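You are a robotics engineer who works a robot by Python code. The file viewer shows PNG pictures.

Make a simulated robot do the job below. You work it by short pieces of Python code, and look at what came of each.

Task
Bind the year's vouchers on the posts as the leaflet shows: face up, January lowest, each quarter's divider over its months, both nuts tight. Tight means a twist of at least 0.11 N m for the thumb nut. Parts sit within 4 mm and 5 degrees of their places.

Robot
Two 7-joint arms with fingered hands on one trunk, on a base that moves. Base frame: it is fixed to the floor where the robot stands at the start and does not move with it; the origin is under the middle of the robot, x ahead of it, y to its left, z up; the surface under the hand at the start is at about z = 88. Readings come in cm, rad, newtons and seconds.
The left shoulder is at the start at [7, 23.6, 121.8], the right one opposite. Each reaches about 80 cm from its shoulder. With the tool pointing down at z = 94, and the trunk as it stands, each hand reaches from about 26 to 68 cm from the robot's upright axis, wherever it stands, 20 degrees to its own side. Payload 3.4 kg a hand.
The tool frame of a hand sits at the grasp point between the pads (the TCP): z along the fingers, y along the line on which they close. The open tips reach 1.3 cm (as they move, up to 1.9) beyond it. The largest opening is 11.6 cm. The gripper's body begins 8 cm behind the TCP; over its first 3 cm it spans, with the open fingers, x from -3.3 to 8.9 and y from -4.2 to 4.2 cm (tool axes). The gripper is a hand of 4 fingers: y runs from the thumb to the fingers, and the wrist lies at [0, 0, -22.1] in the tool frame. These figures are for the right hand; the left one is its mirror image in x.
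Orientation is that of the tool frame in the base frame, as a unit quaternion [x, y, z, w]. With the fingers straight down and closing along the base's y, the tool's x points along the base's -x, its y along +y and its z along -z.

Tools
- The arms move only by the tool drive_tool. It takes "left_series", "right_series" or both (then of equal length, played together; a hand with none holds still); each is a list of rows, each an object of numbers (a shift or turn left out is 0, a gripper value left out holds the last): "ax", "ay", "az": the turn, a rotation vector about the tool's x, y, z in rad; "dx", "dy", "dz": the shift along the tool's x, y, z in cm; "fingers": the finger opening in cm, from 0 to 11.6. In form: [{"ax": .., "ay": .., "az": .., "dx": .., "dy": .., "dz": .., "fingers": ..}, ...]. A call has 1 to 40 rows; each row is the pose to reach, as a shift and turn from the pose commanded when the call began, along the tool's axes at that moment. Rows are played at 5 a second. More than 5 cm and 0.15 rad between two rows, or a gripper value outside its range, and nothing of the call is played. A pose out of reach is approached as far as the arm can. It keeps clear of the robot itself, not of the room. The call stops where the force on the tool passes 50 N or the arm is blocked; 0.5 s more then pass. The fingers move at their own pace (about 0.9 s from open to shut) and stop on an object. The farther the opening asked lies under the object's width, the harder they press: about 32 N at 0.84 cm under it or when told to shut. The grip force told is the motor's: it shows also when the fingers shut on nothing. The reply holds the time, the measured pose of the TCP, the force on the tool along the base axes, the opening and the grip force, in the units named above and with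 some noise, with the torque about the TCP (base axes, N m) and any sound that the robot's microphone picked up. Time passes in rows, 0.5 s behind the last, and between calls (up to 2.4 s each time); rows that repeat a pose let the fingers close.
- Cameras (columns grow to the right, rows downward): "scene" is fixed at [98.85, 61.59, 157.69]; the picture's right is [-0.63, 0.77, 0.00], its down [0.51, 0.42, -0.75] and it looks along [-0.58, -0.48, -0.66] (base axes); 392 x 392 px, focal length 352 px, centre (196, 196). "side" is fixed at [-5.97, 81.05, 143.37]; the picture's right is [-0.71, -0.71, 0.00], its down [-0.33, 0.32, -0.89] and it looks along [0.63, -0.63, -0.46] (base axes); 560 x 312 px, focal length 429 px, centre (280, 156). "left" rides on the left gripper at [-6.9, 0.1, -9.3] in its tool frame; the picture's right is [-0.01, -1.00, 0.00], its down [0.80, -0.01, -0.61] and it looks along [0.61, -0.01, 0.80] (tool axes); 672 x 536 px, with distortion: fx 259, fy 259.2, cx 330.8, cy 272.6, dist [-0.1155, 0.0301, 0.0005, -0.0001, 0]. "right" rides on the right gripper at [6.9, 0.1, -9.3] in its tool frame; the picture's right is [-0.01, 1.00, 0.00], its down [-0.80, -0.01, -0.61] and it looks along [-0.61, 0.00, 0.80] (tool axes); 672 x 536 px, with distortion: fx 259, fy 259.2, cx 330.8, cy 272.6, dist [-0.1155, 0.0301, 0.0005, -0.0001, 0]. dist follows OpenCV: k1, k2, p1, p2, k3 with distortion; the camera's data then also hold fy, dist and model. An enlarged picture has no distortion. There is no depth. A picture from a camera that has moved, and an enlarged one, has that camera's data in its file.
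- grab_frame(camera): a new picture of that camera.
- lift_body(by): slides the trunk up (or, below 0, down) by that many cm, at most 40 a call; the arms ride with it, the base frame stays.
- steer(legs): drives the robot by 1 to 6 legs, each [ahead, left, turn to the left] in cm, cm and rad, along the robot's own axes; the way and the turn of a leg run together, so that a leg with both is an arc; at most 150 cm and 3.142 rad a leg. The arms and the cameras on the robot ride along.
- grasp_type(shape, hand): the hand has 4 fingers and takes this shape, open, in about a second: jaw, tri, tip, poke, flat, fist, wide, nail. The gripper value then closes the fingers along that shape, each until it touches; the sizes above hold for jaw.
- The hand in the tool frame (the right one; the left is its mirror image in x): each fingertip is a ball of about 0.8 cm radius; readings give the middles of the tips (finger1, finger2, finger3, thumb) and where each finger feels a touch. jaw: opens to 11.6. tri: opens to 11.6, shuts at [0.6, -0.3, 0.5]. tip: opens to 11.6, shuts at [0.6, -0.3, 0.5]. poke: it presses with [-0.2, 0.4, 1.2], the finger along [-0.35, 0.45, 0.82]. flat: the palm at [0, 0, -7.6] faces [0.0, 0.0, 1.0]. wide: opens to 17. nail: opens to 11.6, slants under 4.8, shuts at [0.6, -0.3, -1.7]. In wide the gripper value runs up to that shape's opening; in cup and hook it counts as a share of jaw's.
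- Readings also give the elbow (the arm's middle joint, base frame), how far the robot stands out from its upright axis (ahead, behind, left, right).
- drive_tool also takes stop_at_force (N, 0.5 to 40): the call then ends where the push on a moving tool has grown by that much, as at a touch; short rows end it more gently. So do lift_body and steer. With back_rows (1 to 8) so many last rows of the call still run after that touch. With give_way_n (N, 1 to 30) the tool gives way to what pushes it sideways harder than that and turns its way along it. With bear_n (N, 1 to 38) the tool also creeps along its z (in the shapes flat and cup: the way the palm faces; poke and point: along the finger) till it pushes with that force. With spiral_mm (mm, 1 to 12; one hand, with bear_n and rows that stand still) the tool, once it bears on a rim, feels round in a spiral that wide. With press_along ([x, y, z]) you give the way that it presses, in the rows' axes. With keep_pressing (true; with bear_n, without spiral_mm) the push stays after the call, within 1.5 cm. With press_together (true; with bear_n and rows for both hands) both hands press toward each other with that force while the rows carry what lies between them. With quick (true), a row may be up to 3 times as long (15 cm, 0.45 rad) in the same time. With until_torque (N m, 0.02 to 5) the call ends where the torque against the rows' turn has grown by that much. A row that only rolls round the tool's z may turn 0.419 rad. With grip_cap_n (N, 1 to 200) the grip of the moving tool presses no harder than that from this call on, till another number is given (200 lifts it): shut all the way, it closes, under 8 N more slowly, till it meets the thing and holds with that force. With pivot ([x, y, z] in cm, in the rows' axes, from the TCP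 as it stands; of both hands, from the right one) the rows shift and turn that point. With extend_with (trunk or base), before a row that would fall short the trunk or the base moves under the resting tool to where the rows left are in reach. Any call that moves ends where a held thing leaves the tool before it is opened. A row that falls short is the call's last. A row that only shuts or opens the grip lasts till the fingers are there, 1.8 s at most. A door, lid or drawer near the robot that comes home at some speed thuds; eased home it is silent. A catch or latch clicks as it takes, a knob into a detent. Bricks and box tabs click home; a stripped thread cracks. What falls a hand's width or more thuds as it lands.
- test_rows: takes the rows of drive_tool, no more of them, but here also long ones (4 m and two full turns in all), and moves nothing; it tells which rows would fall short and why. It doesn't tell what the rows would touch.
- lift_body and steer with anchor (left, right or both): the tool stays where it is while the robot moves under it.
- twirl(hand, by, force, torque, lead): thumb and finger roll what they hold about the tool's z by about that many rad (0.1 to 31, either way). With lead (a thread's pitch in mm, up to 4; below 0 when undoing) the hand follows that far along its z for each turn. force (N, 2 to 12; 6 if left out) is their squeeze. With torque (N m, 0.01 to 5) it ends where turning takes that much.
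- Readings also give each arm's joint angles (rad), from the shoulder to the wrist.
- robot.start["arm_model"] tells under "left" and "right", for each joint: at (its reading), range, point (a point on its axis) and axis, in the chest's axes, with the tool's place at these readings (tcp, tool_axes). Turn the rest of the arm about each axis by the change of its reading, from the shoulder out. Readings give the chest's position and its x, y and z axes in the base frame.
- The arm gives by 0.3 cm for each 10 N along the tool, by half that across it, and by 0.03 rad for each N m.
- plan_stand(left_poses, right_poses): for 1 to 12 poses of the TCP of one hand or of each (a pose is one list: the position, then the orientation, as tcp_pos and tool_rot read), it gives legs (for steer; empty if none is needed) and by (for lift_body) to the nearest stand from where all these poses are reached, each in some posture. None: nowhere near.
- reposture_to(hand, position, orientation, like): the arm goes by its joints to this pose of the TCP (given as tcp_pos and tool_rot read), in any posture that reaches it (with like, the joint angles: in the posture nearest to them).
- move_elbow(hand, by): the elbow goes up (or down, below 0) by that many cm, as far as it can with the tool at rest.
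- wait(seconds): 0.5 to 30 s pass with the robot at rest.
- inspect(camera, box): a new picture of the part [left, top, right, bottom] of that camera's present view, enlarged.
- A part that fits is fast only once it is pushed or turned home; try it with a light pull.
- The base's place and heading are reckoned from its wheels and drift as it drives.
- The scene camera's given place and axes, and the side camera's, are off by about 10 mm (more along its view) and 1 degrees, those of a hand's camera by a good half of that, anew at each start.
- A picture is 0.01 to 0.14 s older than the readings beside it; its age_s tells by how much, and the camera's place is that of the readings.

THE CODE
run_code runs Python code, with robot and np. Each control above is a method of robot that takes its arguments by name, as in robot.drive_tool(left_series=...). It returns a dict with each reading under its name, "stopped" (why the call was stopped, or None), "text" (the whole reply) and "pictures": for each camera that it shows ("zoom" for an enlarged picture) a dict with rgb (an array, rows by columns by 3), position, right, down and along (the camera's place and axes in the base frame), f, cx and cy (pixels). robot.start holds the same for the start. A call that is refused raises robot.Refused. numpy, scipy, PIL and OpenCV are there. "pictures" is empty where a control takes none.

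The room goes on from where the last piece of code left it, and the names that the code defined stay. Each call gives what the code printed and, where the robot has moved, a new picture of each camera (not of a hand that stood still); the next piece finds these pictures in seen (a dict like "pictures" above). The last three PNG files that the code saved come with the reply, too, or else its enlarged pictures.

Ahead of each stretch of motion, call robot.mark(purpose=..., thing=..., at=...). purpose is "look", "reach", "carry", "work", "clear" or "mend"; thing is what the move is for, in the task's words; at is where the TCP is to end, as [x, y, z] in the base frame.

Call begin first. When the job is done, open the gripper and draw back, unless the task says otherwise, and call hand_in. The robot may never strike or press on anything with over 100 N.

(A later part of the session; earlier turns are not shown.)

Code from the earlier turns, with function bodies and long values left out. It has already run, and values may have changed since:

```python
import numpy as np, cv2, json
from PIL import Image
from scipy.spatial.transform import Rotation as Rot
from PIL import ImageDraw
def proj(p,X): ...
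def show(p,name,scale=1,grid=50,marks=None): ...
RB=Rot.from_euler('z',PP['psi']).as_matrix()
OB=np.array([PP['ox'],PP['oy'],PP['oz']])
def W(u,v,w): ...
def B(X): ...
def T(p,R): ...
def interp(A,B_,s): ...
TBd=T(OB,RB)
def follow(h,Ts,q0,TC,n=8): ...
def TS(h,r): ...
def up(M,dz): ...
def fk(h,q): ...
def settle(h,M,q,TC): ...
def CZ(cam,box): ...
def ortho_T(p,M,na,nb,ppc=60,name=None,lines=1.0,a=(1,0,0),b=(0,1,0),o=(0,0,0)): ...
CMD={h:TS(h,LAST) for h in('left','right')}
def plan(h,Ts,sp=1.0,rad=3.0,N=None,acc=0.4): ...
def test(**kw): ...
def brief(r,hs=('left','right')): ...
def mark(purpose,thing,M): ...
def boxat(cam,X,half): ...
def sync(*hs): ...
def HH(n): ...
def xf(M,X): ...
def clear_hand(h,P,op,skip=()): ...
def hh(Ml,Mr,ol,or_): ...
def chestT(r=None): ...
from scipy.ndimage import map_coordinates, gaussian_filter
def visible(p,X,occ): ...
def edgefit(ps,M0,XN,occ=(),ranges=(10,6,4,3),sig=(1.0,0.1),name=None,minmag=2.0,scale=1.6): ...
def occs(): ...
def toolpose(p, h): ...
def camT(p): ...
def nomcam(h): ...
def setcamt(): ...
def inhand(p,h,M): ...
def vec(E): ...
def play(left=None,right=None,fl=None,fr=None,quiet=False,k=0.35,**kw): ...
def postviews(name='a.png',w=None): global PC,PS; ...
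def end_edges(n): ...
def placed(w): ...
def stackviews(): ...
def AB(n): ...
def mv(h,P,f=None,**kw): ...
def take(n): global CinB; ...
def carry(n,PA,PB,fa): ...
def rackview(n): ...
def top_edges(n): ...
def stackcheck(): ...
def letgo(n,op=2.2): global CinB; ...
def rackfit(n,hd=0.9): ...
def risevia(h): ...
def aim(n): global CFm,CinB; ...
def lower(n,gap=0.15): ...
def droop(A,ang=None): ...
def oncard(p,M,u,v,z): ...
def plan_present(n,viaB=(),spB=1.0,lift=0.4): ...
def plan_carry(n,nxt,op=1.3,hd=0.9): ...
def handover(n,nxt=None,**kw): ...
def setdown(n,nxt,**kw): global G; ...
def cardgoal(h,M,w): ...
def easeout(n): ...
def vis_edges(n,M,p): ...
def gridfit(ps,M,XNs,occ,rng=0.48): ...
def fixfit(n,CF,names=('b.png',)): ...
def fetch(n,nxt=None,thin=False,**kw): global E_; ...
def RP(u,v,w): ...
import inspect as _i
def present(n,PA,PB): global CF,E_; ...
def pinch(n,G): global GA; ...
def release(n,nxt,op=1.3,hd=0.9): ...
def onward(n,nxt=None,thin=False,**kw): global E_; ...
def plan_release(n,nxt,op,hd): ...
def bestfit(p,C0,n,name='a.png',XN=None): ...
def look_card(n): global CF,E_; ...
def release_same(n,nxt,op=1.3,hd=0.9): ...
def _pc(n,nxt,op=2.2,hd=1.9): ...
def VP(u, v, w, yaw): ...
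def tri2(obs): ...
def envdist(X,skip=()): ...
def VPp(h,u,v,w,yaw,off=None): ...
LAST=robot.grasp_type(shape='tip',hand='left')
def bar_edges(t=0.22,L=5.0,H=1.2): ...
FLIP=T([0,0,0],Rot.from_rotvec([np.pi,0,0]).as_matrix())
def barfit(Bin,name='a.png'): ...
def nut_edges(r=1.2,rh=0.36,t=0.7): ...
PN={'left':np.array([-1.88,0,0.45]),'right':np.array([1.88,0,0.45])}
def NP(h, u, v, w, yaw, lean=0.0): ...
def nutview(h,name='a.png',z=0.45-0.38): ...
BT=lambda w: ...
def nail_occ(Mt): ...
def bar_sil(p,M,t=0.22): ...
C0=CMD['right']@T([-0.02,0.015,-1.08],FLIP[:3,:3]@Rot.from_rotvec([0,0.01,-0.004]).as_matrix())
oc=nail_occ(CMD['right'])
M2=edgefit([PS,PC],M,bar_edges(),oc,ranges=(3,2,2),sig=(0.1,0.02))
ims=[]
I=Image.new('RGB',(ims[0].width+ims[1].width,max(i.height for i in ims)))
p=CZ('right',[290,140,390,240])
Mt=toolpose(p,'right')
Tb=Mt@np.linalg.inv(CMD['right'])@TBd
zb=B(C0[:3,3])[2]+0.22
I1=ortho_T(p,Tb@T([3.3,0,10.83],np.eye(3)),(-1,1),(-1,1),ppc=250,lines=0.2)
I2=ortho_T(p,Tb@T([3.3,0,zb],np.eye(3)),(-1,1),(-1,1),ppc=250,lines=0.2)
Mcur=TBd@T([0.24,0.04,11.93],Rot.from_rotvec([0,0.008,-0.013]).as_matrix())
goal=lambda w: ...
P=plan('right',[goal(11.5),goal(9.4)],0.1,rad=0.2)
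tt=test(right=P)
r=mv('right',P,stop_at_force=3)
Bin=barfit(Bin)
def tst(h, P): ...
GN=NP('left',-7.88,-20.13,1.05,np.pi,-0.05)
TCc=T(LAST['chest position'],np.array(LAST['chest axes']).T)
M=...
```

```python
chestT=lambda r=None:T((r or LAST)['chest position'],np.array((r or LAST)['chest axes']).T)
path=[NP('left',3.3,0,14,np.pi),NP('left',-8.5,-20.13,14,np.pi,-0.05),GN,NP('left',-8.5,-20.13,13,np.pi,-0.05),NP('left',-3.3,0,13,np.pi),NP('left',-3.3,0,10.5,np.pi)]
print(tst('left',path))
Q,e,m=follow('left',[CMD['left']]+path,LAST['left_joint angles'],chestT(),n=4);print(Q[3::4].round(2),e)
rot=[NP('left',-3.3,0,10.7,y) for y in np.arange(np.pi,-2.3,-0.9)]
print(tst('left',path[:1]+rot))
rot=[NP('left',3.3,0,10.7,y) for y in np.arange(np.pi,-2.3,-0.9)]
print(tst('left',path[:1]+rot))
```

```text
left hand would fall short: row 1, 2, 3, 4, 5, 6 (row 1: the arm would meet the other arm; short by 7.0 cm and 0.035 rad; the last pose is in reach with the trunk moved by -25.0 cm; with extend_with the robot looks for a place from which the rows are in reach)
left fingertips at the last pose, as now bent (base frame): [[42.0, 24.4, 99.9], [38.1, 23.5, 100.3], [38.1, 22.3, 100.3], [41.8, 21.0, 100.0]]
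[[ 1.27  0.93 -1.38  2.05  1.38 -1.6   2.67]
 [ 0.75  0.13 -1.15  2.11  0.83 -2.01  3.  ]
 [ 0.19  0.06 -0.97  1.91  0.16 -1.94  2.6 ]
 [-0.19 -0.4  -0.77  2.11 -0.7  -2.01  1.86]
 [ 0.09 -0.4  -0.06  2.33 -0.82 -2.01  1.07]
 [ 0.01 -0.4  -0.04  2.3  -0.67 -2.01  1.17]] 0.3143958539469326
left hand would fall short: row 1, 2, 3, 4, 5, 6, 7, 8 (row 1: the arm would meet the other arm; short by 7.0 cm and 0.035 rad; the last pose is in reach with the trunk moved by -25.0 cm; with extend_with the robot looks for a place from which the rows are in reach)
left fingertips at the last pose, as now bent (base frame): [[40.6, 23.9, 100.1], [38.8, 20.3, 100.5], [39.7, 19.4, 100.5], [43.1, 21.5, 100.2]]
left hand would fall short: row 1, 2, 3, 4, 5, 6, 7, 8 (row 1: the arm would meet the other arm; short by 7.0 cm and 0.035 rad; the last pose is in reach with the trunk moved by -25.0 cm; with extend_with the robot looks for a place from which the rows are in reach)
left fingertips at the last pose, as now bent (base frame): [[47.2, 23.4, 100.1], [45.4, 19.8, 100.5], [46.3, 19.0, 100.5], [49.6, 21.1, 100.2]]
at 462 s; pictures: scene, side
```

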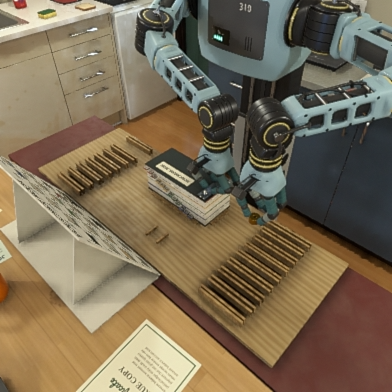

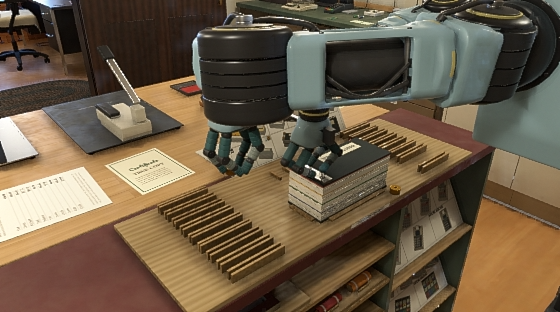

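```python
HR=NP('right',-7.95,-20.13,5.0,0,-0.05)
a=CMD['right'].copy();a[2,3]=OB[2]+13
PR=plan('right',[a,up(HR,7.5),HR],[0.6,1,0.7],rad=[0,2,2,0])
NIN=np.array([-1.72,0.16,0.07])   # top centre of the nut in the left tool frame
def NG(h,u,v,wtop,yaw,lean,nin):
    M=NP(h,0,0,0,yaw,lean);M[:3,3]=W(u,v,wtop)-M[:3,:3]@nin;return M
HL=NG('left',3.3,0,13.2,np.pi,0.05,NIN)
PL=[CMD['left']]*7+plan('left',[up(HL,1.3),HL],[0.7,0.4],rad=1,acc=0.3)
N=max(len(PR),len(PL));PR+=[PR[-1]]*(N-len(PR));PL+=[PL[-1]]*(N-len(PL))
print(N,clear_hand('left',PL,1).round(1),clear_hand('right',PR,3.4).round(1),np.array([hh(l,r_,2.2,9) for l,r_ in zip(PL,PR)]).round(1))
tt=test(left=PL,right=PR);print(tt);assert tt.startswith('every')
mark('clear','steel bar',a)
r=mv('right',[CMD['right']]*2,3.6);print(r.get('right_touch'),r['right_fingertips']);assert not r['stopped'] and r['right_finger_gap']>2.8
mark('carry','thumb nut',up(HL,-1.2))
r=play(left=PL,right=PR);assert not r['stopped']
def nutviews(u):
    global PS,PC
    PS=CZ('side',boxat('side',W(u,0,11.3),(47,26)));PC=CZ('scene',boxat('scene',W(u,0,11.3),33))
nutviews(3.3);show(PS,'b.png',1.8,0);show(PC,'c.png',1.8,0);nutview('left')
```

```text
15 [12.2 12.2 12.2 12.2 12.2 12.2 12.2 11.6 10.1  7.8  5.5  3.2  1.8  1.5  0.8] [-0.8  1.1  0.3  2.3  2.3  2.3  2.5  2.5  1.8  1.8  1.8  1.8  1.8  1.8  1.8] [ 5.9  4.7  6.5 10.4 14.5 18.7 22.9 25.3 24.  22.1 19.8 17.2 14.6 12.9 12.8]
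every row is in reach
left fingertips at the last pose, as now bent (base frame): [[48.7, 23.8, 102.2], [44.9, 22.8, 102.8], [44.8, 21.7, 102.8], [48.5, 20.4, 102.3]]
right fingertips at the last pose, as now bent (base frame): [[35.7, 1.3, 96.8], [31.9, 1.6, 96.5], [32.1, 4.5, 96.5], [35.9, 4.3, 96.7]]
t=462.9 stopped=None
 right B[-0.14 -0.03  8.34] err[-0.   -0.09 -0.08] [-0.003 -0.002 -0.003] F[-0.1, 0.3, -1.2] Tq[-0.03, 0.01, 0.0] gap 3.53/0.1N q[ 1.49 -0.4  -1.87  0.99 -1.5   1.31 -0.18]
 left_touch: [[-1.63, 1.36, 0.53], -, -, [-1.71, -1.09, 0.4]] / right joints allow a turn about the tool's z of: [3.142, -2.793]
None [[1.9, 2.45, -1.71], [-1.86, 2.53, -1.71], [-1.89, -2.57, -1.66], [1.93, -2.56, -1.7]]
t=466.5 stopped=None
 left B[ 1.48 -0.16 13.32] err[-0.1  -0.   -0.04] [0.002 0.    0.001] F[-0.6, 0.9, -0.3] Tq[-0.01, 0.02, -0.01] gap 1.61/11.3N q[ 1.58  0.91 -1.76  2.01  1.54 -1.43  2.68]
 right B[ -9.91 -20.07   5.47] err[-0.06  0.06  0.11] [0.001 0.004 0.003] F[0.8, -0.1, 0.3] Tq[0.03, -0.01, 0.01] gap 3.54/0.1N q[ 1.6   0.29 -2.06  2.12 -1.87  1.16  0.32]
 left_touch: [[-1.71, 1.23, 0.44], -, -, [-1.66, -1.19, 0.51]] / left joints allow a turn about the tool's z of: [5.585, -0.349] / right joints allow a turn about the tool's z of: [3.316, -3.316]
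at 467 s; pictures: scene, right, left, side, b.png, c.png, a.png
```

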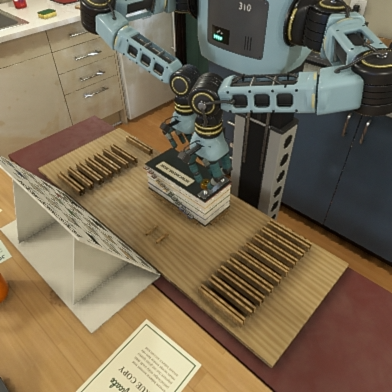

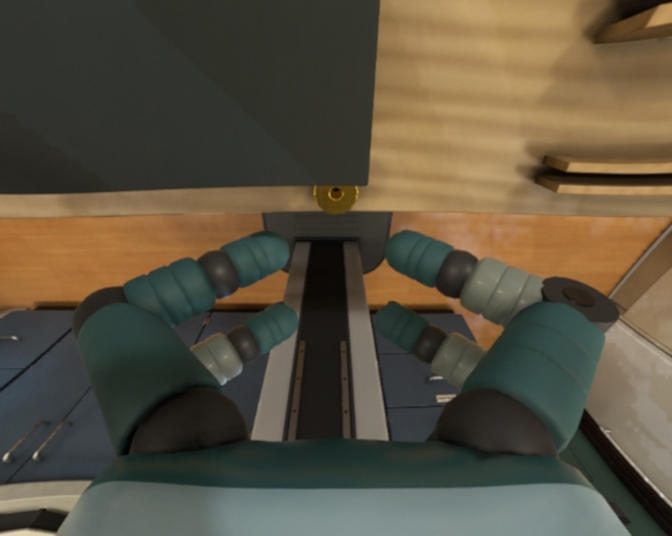

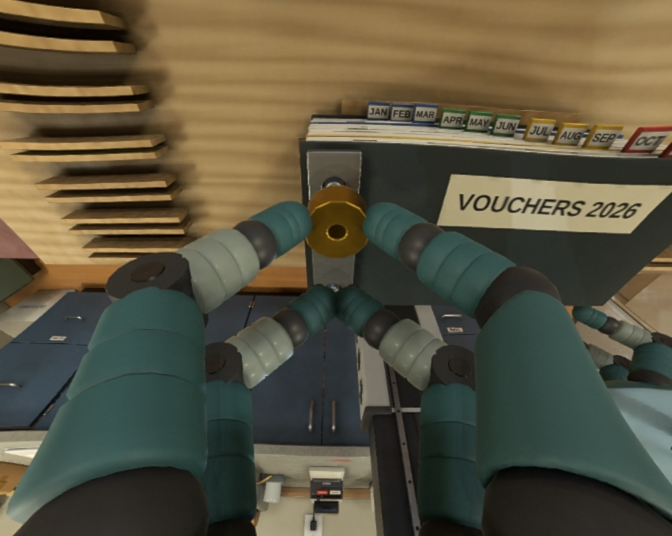

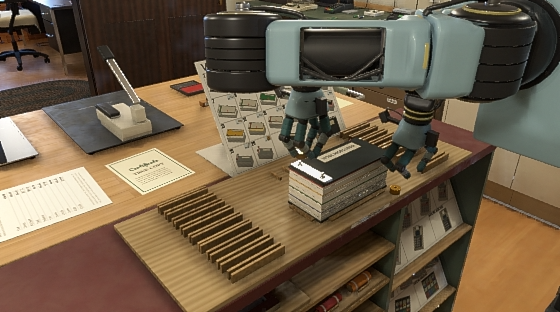

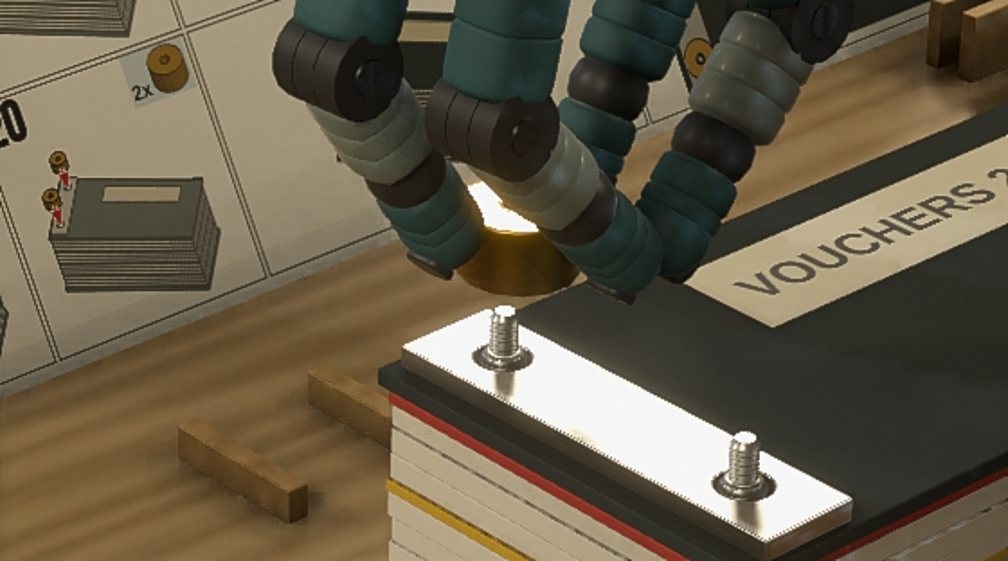

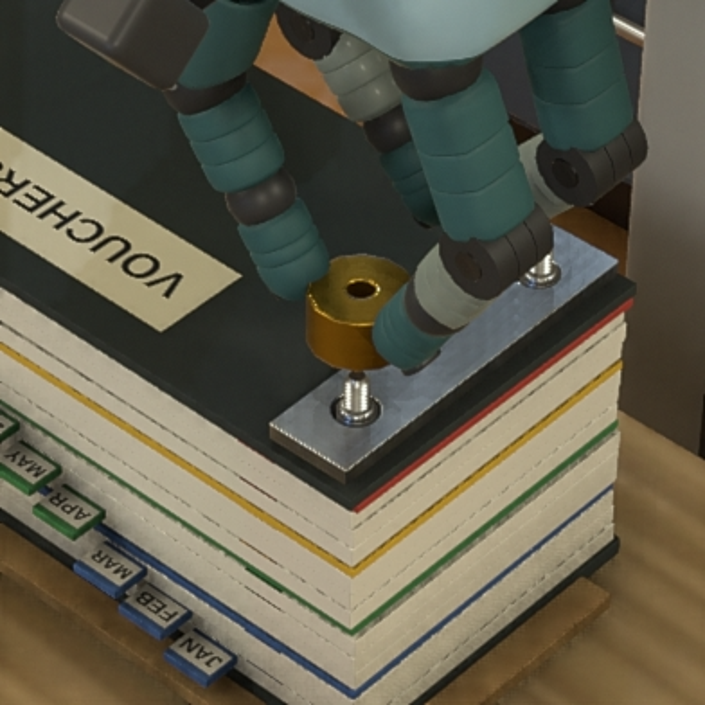

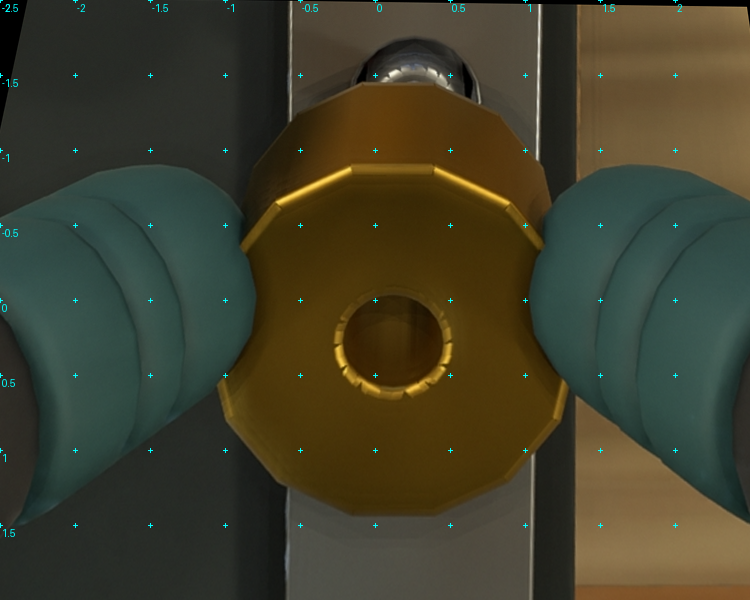

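```python
def nut_sil(p,M,h=1.38,r=1.19):
    o=xf(np.linalg.inv(M),p['position'][None])[0];a0=np.arctan2(o[1],o[0]);X=[];N=[]
    for a in np.linspace(0,2*np.pi,56,endpoint=False):
        n=(np.cos(a),np.sin(a),0);X.append((r*n[0],r*n[1],0));N.append(n)
        if np.cos(a-a0)>0.05: X.append((r*n[0],r*n[1],-h));N.append(n)
    for a in np.linspace(0,2*np.pi,24,endpoint=False):
        n=(np.cos(a),np.sin(a),0);X.append((.34*n[0],.34*n[1],0));N.append(n)
    return np.array(X),np.array(N,float)
def tip_occ(h,r=None):
    r=r or LAST;Mt=CMD[h];S=[]
    for x,y,z in r[h+'_fingertips']:
        sy=np.sign(y);ym=4.3+(2*abs(y)-3.3)*0.15
        for t in np.linspace(0,1,9): S.append((x,y*(1-t)+sy*ym*t,z*(1-t)-3.6*t,0.85+0.4*t))
        for t in np.linspace(0,1,5): S.append((x,sy*(ym*(1-t)+2.7*t),-3.6-4*t,1.3))
    S=np.array(S);return [(xf(Mt,S[:,:3]),S[:,3])]
def nutfit(h,X0,name='b.png',rng=0.48):
    C0=T(X0,RB);oc=tip_occ(h) if h else []
    M=gridfit([PS,PC],C0,[nut_sil(PS,C0),nut_sil(PC,C0)],oc,rng)
    ims=[]
    for p,s in((PS,1.6),(PC,1.3)):
        im=Image.fromarray(p['rgb']);im=im.resize((int(im.width*s),int(im.height*s)),Image.BICUBIC);d=ImageDraw.Draw(im)
        Xw=xf(M,nut_sil(p,M)[0]);Xw=Xw[visible(p,Xw,oc)]
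        for u,v in proj(p,Xw)*s: d.ellipse([u-1,v-1,u,v],fill=(255,0,255))
        for u,v in proj(p,np.array([W(-3.3,0,10.83),W(3.3,0,10.83)]))*s: d.ellipse([u-2,v-2,u+2,v+2],outline=(0,255,0))
        ims.append(im)
    I=Image.new('RGB',(ims[0].width+ims[1].width,max(i.height for i in ims)));I.paste(ims[0],(0,0));I.paste(ims[1],(ims[0].width,0));I.save(name)
    print('nut top centre',B(M[:3,3]).round(3));return B(M[:3,3])
NIN=np.array([-1.61,0.12,0.07]);X0=xf(CMD['left'],NIN[None])[0];print(B(X0))
nb=nutfit('left',X0)
def posttips():
    out=[]
    for u in(-3.3,3.3):
        out.append(np.hstack([np.array(ortho_T(p,TBd@T([u,0,10.83],np.eye(3)),(-.6,.6),(-.6,.6),ppc=250,lines=0.2)) for p in(PS,PC)]))
    Image.fromarray(np.hstack(out)).save('c.png')
posttips()
```

```text
[ 3.155 -0.039 13.192]
gridfit [-0.06 -0.12  0.  ] score 1.675 single best [np.float64(0.855), np.float64(0.822)] median 0.785
nut top centre [ 3.095 -0.159 13.192]
at 467 s; pictures: b.png, c.png
```

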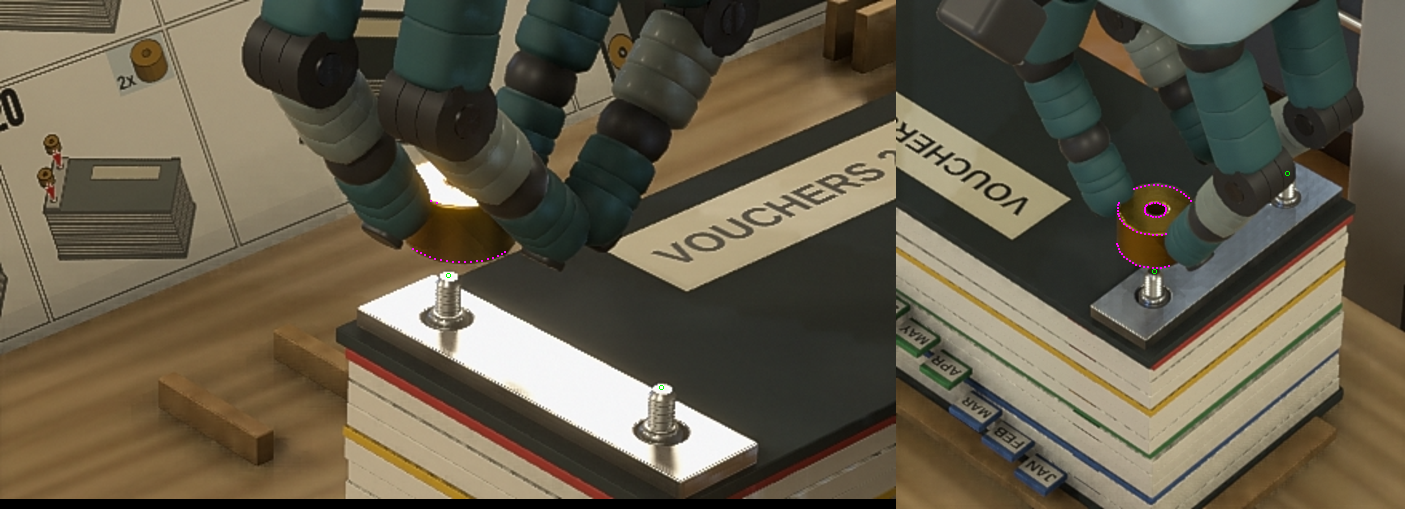

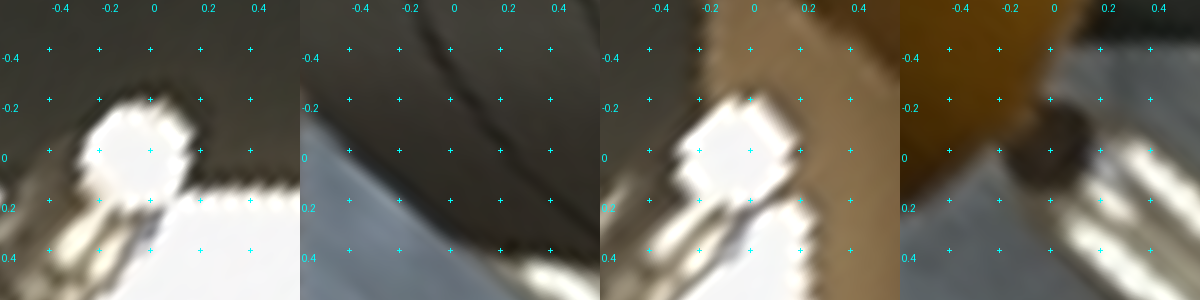

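```python
def sh(M,d): return T(RB@np.array(d,float),np.eye(3))@M
M0=CMD['left'].copy();d=np.array([3.285-nb[0],0.0-nb[1]])
P=plan('left',[sh(M0,[*d,-0.45]),sh(M0,[*d,-1.55])],0.05,rad=0.15);print(len(P))
r=mv('left',P,stop_at_force=2.5);print(r.get('left_touch'),r['left_finger_force'])
nutviews(3.3);X0=xf(CMD['left'],NIN[None])[0];print(B(X0));nb=nutfit('left',X0);nutview('left')
```

```text
8
t=468.4 stopped=None
 left B[ 1.68 -0.02 11.89] err[-0.07 -0.02  0.1 ] [ 0.001  0.002 -0.001] F[-2.0, -1.0, 1.4] Tq[-0.02, -0.01, 0.02] gap 1.61/11.9N q[ 1.59  0.89 -1.81  1.99  1.53 -1.38  2.67]
 left_touch: [[-1.72, 1.25, 0.44], -, -, [-1.66, -1.22, 0.53]] / left joints allow a turn about the tool's z of: [5.585, -0.349]
[[-1.72, 1.25, 0.44], None, None, [-1.66, -1.22, 0.53]] 11.9
[ 3.322  0.114 11.675]
gridfit [-0.045 -0.15   0.015] score 1.659 single best [np.float64(0.853), np.float64(0.815)] median 0.882
nut top centre [ 3.277 -0.036 11.69 ]
at 468 s; pictures: scene, left, side, b.png, a.png
```

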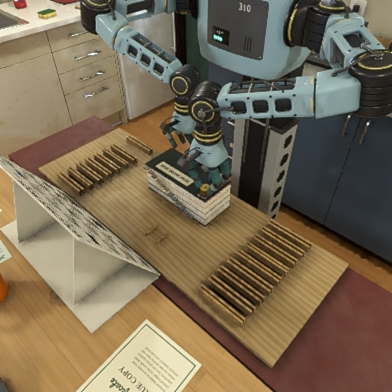

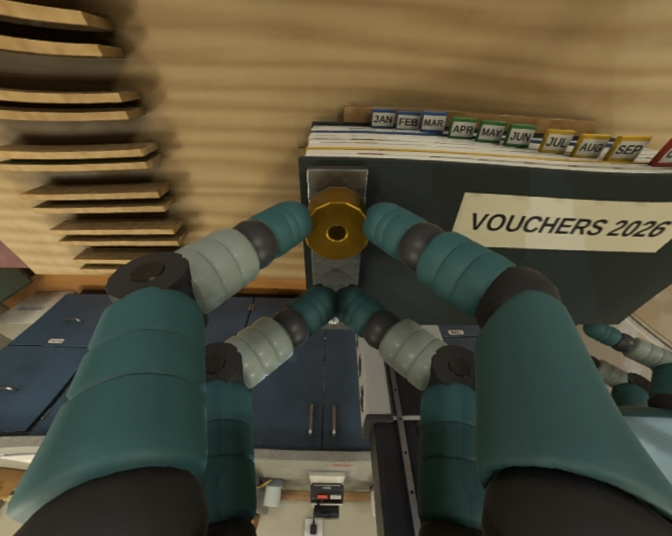

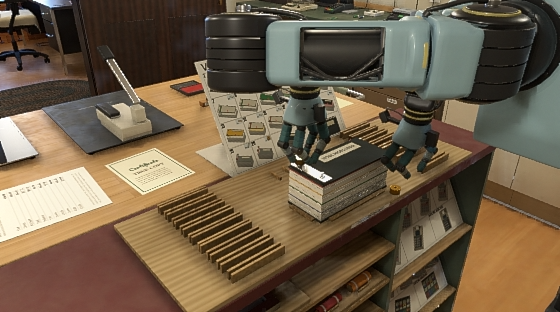

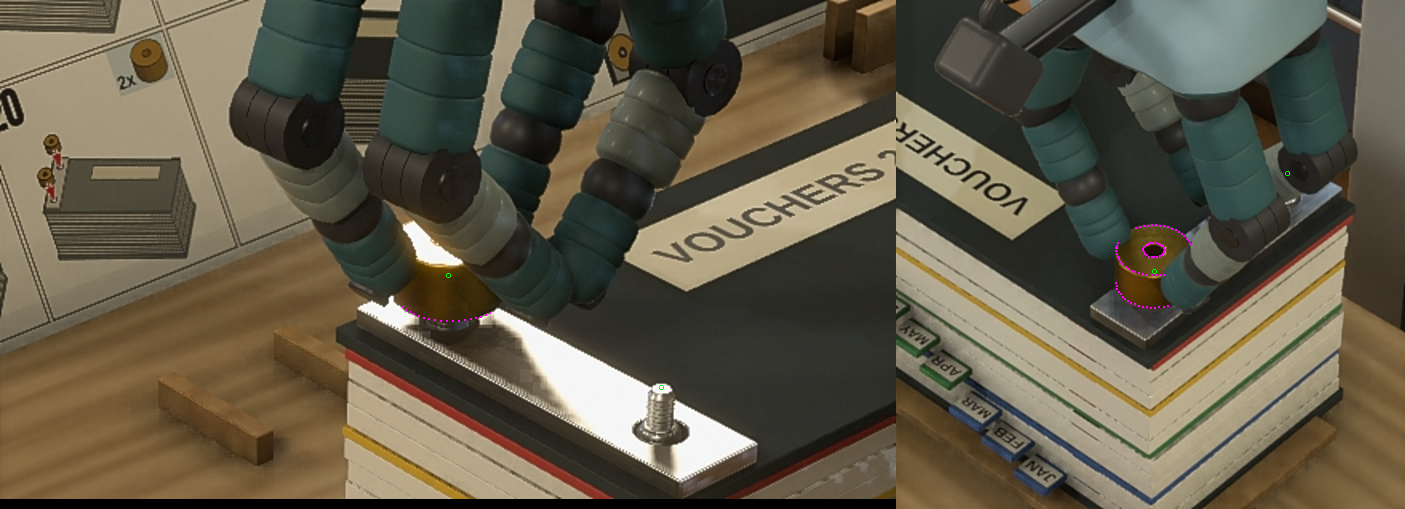

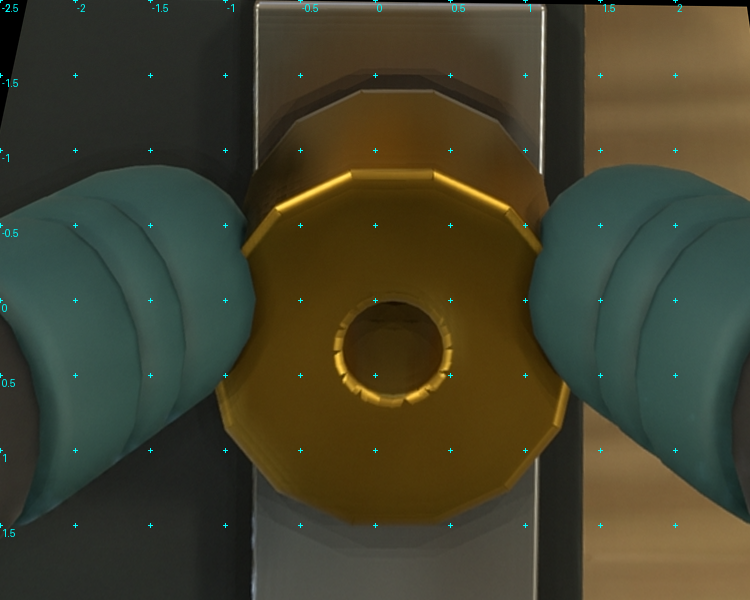

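```python
NIN=np.array([-1.92,0.07,0.15]);G=NG('left',3.345,0.12,11.69,np.pi,0.0,NIN)
mark('work','thumb nut',G)
r=mv('left',[CMD['left']]*2+plan('left',[G],0.1,N=3),3.2);print(r['left_fingertips'])
nutview('left','a.png',0.15)
r=robot.twirl(hand='left',by=0.35,force=6);LAST=r;print(r['text'])
nutview('left','c.png',0.15)
```

```text
t=470.6 stopped=None
 left B[ 1.58 -0.04 11.88] err[ 0.15 -0.09  0.04] [-0.     0.002 -0.001] F[-0.2, -0.6, 0.2] Tq[0.04, -0.04, 0.01] gap 3.25/0.0N q[ 1.59  0.92 -1.82  2.05  1.48 -1.36  2.7 ]
 left joints allow a turn about the tool's z of: [5.585, -0.175]
[[-1.88, 2.56, 0.54], [1.92, 2.43, 0.42], [1.9, -2.4, 0.36], [-1.8, -2.36, 0.52]]
t: 477.1
left_tcp_pos: [46.91, 22.42, 101.39]
left_tool_rot: [0.209, 0.978, 0.001, 0.0]
left_ft_force: [0.6, 1.2, -0.1]
left_mean force: [0.53, 1.39, 0.36]
left_wrist_torque: [0.06, -0.02, 0.01]
left_finger_gap: 2.43
left_finger_force: 0.0
left_shape: tip
left_fingertips: [[-1.84, 2.22, 0.53], [1.89, 1.93, 0.39], [1.9, -1.92, 0.4], [-1.9, -1.9, 0.47]]
left_touch: [[-1.77, 1.63, 0.53], -, -, -]
left_joint angles: [1.463, 0.939, -1.672, 2.047, 1.422, -1.435, 2.342]
left_elbow: [32.7, 49.0, 128.28]
right_tcp_pos: [34.0, 2.98, 94.95]
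right_tool_rot: [0.999, -0.031, 0.023, 0.001]
right_ft_force: [0.2, 0.2, -0.1]
right_mean force: [-0.21, -0.08, 0.07]
right_wrist_torque: [-0.01, 0.04, 0.0]
right_finger_gap: 3.54
right_finger_force: 0.1
right_shape: nail
right_fingertips: [[1.9, 2.45, -1.71], [-1.86, 2.53, -1.71], [-1.89, -2.57, -1.66], [1.93, -2.56, -1.7]]
right_joint angles: [1.621, 0.284, -2.07, 2.124, -1.85, 1.148, 0.325]
right_elbow: [36.61, -24.15, 130.56]
trunk travel left (down, up): [-81.4, 12.6]
robot x, y, heading: [4.64, 6.86, -0.069]
stands out: [50.6, 26.3, 50.5, 35.6]
chest position: [4.89, 6.96, 130.41]
chest axes: [[0.9977, -0.0677, -0.0028], [0.0677, 0.9977, -0.0011], [0.0029, 0.0009, 1.0]]
fingers rolled: 0.349
strokes: 1
at 477 s; pictures: scene, left, side, a.png, c.png
```

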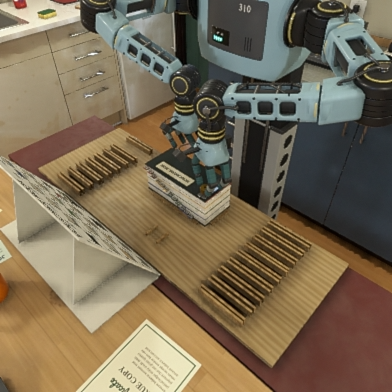

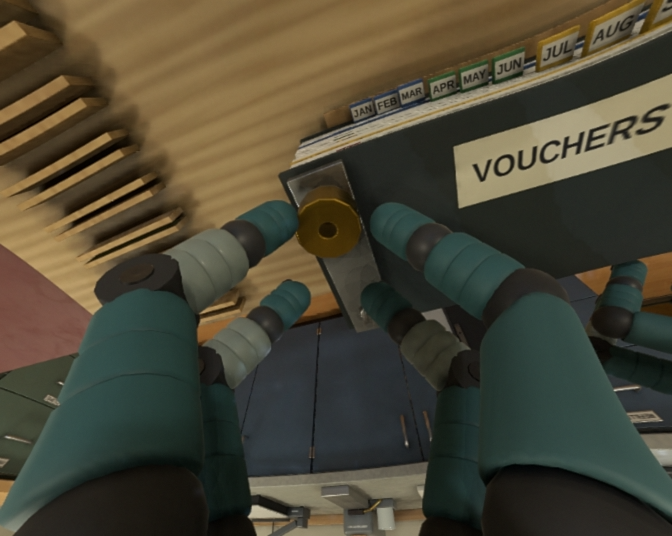

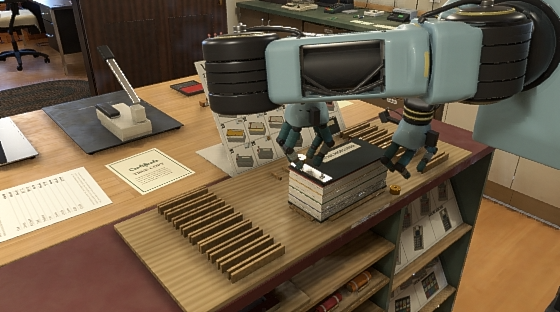

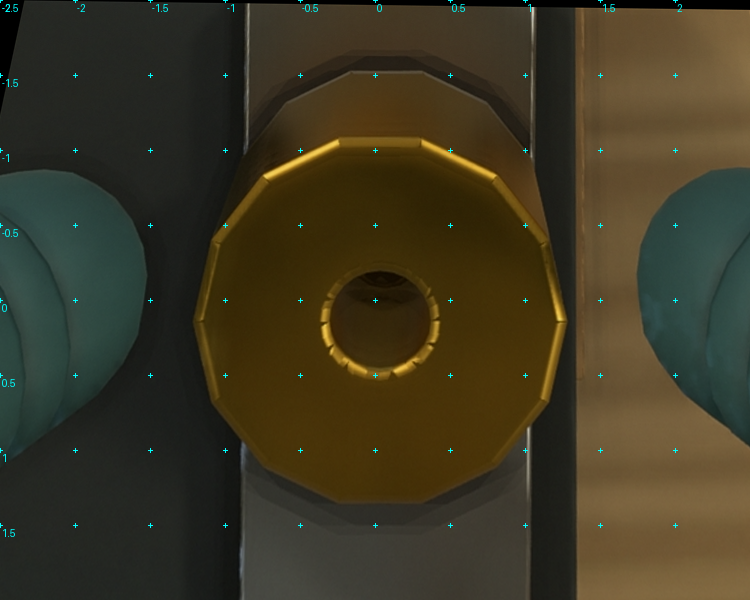

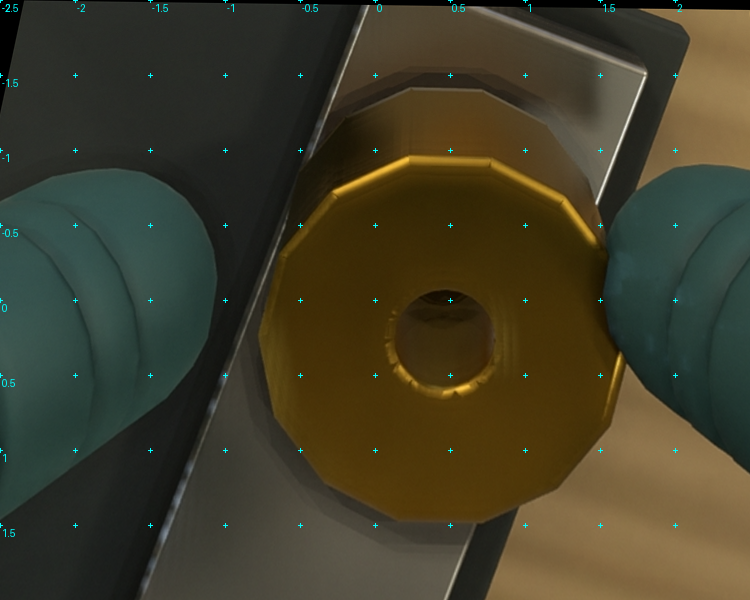

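```python
sync('left')
def nutpos(h,z=0.15,name=None):
    p=CZ(h,[275,160,405,295]);Mt=toolpose(p,h);ppc=60
    I=np.array(ortho_T(p,Mt@T([PN[h][0],0,z],np.eye(3)),(-2.2,2.2),(-2.2,2.2),ppc=ppc,lines=0,a=(0,1,0),b=(1,0,0))).astype(float)
    I=np.sqrt(I+8);gx=[gaussian_filter(I[...,c],1.0,order=(0,1)) for c in range(3)];gy=[gaussian_filter(I[...,c],1.0,order=(1,0)) for c in range(3)]
    s=np.arange(-0.8,0.801,1/60);SX,SY=np.meshgrid(s,s);best=(0,)
    def ring(r,k):
        sc=0
        for a in np.linspace(0,2*np.pi,k,endpoint=False):
            co=[(SY+r*np.sin(a)+2.2)*ppc-.5,(SX+r*np.cos(a)+2.2)*ppc-.5]
            sc=sc+np.minimum(np.sqrt(sum((map_coordinates(gx[c],co,order=1)*np.cos(a)+map_coordinates(gy[c],co,order=1)*np.sin(a))**2 for c in range(3))),0.5)
        return sc/k
    inner=np.maximum(ring(0.32,32),ring(0.36,32))
    for r in np.arange(1.12,1.29,0.02):
        sc=ring(r,60)+0.7*inner
        if sc.max()>best[0]: i=sc.argmax();best=(sc.max(),SX.ravel()[i],SY.ravel()[i],r)
    out=np.array([PN[h][0]+best[2],best[1],z]);print('nut in tool',out.round(2),'r',round(best[3],2),'score',round(best[0],2))
    if name:
        im=ortho_T(p,Mt@T([PN[h][0],0,z],np.eye(3)),(-2.2,2.2),(-2.2,2.2),ppc=120,lines=0.5,a=(0,1,0),b=(1,0,0));d=ImageDraw.Draw(im)
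        for r in(0.34,best[3]): d.ellipse([(best[1]-r+2.2)*120,(best[2]-r+2.2)*120,(best[1]+r+2.2)*120,(best[2]+r+2.2)*120],outline=(255,0,255))
        im.save(name)
    return out
ni=nutpos('left',0.17,'a.png');print(B(xf(CMD['left'],ni[None])[0]))
nutviews(3.3);nb=nutfit('left',W(3.29,0,11.68),rng=0.24)
rows=[dict(az=float(a)) for a in np.arange(0.25,4.6,0.25)]
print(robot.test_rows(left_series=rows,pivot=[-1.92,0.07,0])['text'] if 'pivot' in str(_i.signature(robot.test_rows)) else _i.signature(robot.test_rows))
```

```text
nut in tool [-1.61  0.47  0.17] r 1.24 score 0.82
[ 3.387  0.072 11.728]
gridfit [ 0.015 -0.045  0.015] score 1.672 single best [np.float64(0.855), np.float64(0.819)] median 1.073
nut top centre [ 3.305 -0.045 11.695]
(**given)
at 477 s; pictures: a.png, b.png
```

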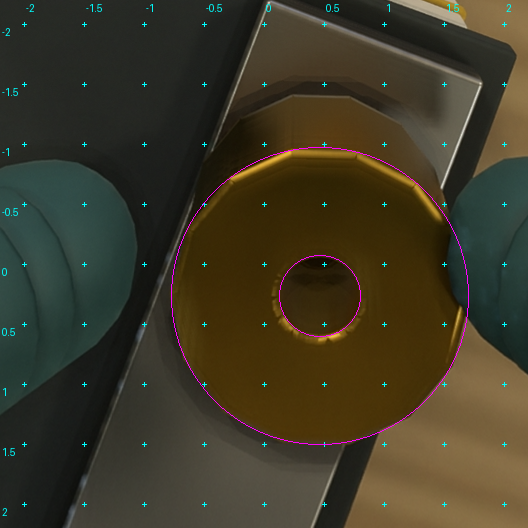

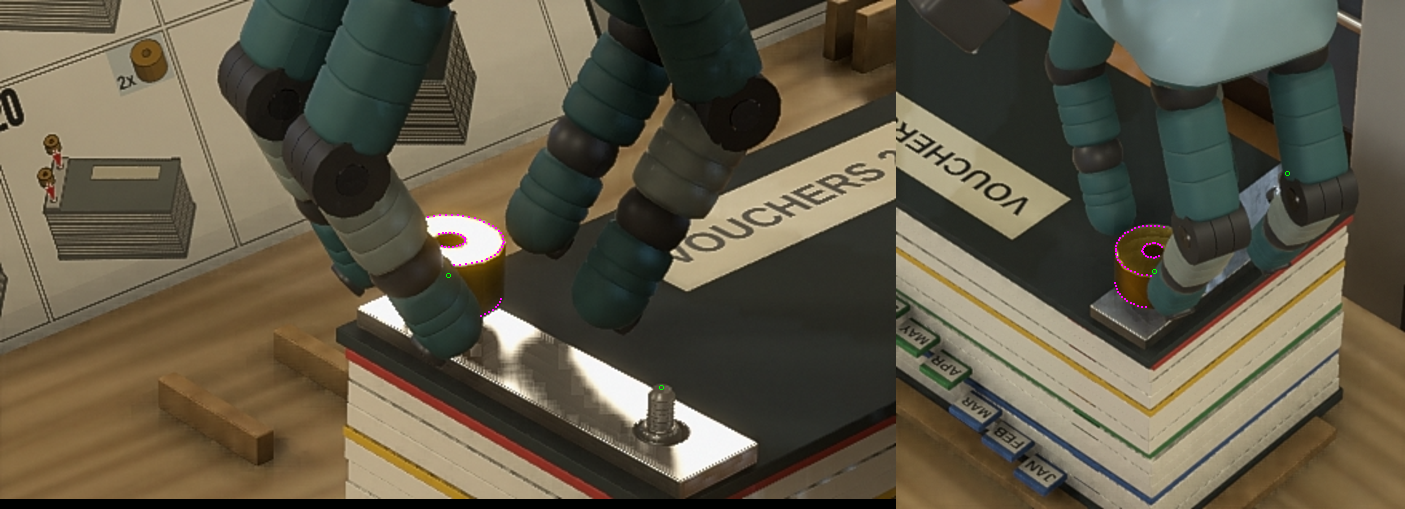

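```python
PV={'left':np.array([-1.93,0.06,0]),'right':np.array([1.9,0.0,0])}
def ramp(total,vmax,acc=0.12):
    # cumulative angles with gentle start and end
    for n in range(2,60):
        v=np.minimum(np.minimum((np.arange(n)+0.7)*acc,(n-np.arange(n)-0.3)*acc),vmax)
        if v.sum()>=abs(total): return list(np.cumsum(v)*total/v.sum())
def pivrows(h,rows,**kw):
    global LAST
    r=robot.drive_tool(**{h+'_series':rows},pivot=[float(x) for x in PV[h]],**kw);LAST=r
    L=rows[-1];D=T(PV[h],np.eye(3))@T([L.get('dx',0),L.get('dy',0),L.get('dz',0)],Rot.from_rotvec([0,0,L.get('az',0)]).as_matrix())@T(-PV[h],np.eye(3))
    CMD[h]=TS(h,r) if r['stopped'] else interp(CMD[h]@D,TS(h,r),0.35)
    brief(r,[h]);return r
def R_(d,az=0.0,f=None):
    row=dict(dx=float(d[0]),dy=float(d[1]),dz=float(d[2]),az=float(az))
    if f is not None: row['fingers']=float(f)
    return row
def yawof(h): return np.arctan2(*(RB.T@CMD[h][:3,0])[1::-1])
rot=[CMD['left']@T(PV['left'],np.eye(3))@T([0.32,0.41,0],Rot.from_rotvec([0,0,a]).as_matrix())@T(-PV['left'],np.eye(3)) for a in np.arange(0,4.7,0.46)]
tt=test(left=rot);print(tt);assert tt.startswith('every')
d=[0.32,0.41,-0.03]
rows=[R_(np.array(d)*0.6),R_(d),R_(d,f=1.8),R_(d)]+[R_(d,a) for a in ramp(4.6,0.21)];rows+=[rows[-1]]*2
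r=pivrows('left',rows,stop_at_force=8,grip_cap_n=200);print(r['text'].split('right_tcp')[0])
ni=nutpos('left',0.25,'a.png');nutviews(3.3);nb=nutfit('left',W(3.29,0,11.62),rng=0.24)
```

```text
left hand would fall short: row 8, 9, 10, 11 (row 8: joint 6, 7 at its end (1 is at the shoulder); short by 0.5 cm and 2.042 rad; another posture of the arm reaches the last pose; with extend_with the robot looks for a place from which the rows are in reach)
left fingertips at the last pose, as now bent (base frame): [[46.4, 22.8, 100.9], [45.5, 19.1, 101.0], [49.2, 17.9, 101.0], [50.4, 21.5, 100.9]]
Traceback (most recent call last):
  File "code156", line 19, in <module>
    tt=test(left=rot);print(tt);assert tt.startswith('every')
                                       ~~~~~~~~~~~~~^^^^^^^^^
AssertionError
at 477 s; pictures: scene, side
```

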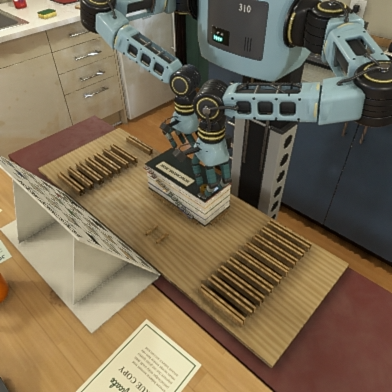

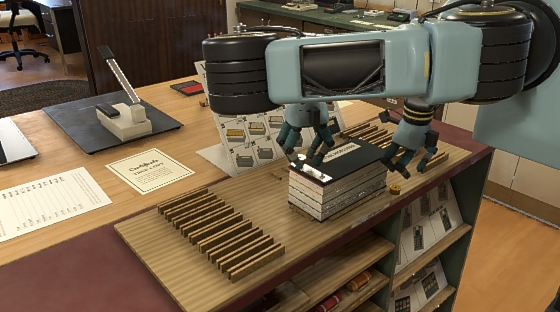

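```python
def testpiv(h,rows):
    out=[]
    for L in rows:
        D=T(PV[h],np.eye(3))@T([L['dx'],L['dy'],L['dz']],Rot.from_rotvec([0,0,L['az']]).as_matrix())@T(-PV[h],np.eye(3))
        out.append(R_(D[:3,3],L['az']))
    return robot.test_rows(**{h+'_series':out})['text'].split('\n')[0]
d=[0.32,0.41,-0.03]
rows=[R_(np.array(d)*0.6),R_(d),R_(d,f=1.8),R_(d)]+[R_(d,a) for a in ramp(4.6,0.21)];rows+=[rows[-1]]*2
tt=testpiv('left',rows);print(len(rows),tt);assert tt.startswith('every')
r=pivrows('left',rows,stop_at_force=8,grip_cap_n=200);print(r['text'].split('right_tcp')[0])
ni=nutpos('left',0.25,'a.png');nutviews(3.3);nb=nutfit('left',W(3.29,0,11.62),rng=0.24)
```

```text
30 every row is in reach
Traceback (most recent call last):
  File "code157", line 10, in <module>
    r=pivrows('left',rows,stop_at_force=8,grip_cap_n=200);print(r['text'].split('right_tcp')[0])
  File "code156", line 9, in pivrows
    r=robot.drive_tool(**{h+'_series':rows},pivot=[float(x) for x in PV[h]],**kw);LAST=r
Refused: row 6 steps farther than a row can; nothing moved
at 477 s; pictures: scene, side
```

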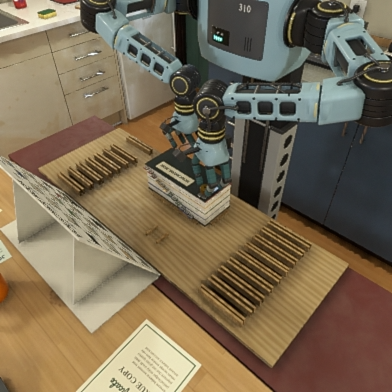

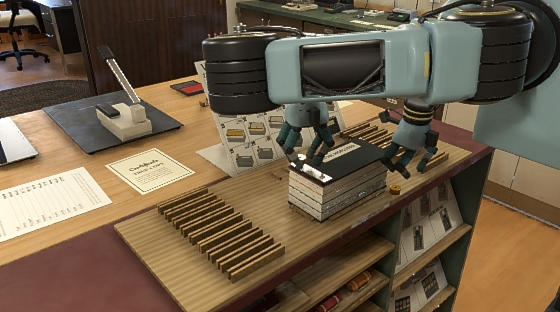

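```python
rows=[R_(np.array(d)*0.6),R_(d),R_(d,f=1.8),R_(d)]+[R_(d,a) for a in ramp(4.6,0.148)];rows+=[rows[-1]]*2
print(len(rows))
r=pivrows('left',rows,stop_at_force=8,grip_cap_n=200);print(r['text'].split('right_tcp')[0])
ni=nutpos('left',0.25,'a.png');nutviews(3.3);nb=nutfit('left',W(3.29,0,11.62),rng=0.24)
```

```text
38
t=485.9 stopped=None
 left B[ 2.88 -1.88 11.96] err[-0.06 -0.05  0.02] [-0.002  0.001  0.005] F[-0.9, -0.2, 1.4] Tq[-0.04, 0.01, 0.04] gap 1.76/2.6N q[ 1.52  0.84 -1.74  1.98  1.46 -1.39 -2.23]
 left_touch: [[-1.88, 1.28, 0.7], -, -, [-1.8, -1.25, 0.69]] / left joints allow a turn about the tool's z of: [0.698, -5.236]
t: 485.9
left_tcp_pos: [47.94, 20.27, 101.45]
left_tool_rot: [-0.593, 0.805, 0.0, -0.001]
left_ft_force: [-0.9, -0.2, 1.4]
left_mean force: [-1.84, -0.61, 0.23]
left_wrist_torque: [-0.04, 0.01, 0.04]
left_finger_gap: 1.76
left_finger_force: 2.6
left_shape: tip
left_fingertips: [[-1.9, 1.82, 0.5], [1.87, 1.06, 0.23], [1.88, -1.06, 0.26], [-1.88, -1.78, 0.48]]
left_touch: [[-1.88, 1.28, 0.7], -, -, [-1.8, -1.25, 0.69]]
left_joint angles: [1.522, 0.845, -1.74, 1.976, 1.456, -1.393, -2.232]
left_elbow: [34.38, 47.06, 129.18]

nut in tool [-2.1   0.15  0.25] r 1.2 score 0.76
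gridfit [-0.015 -0.06  -0.015] score 1.625 single best [np.float64(0.836), np.float64(0.805)] median 1.117
nut top centre [ 3.275 -0.06  11.605]
at 486 s; pictures: scene, left, side, a.png, b.png
```

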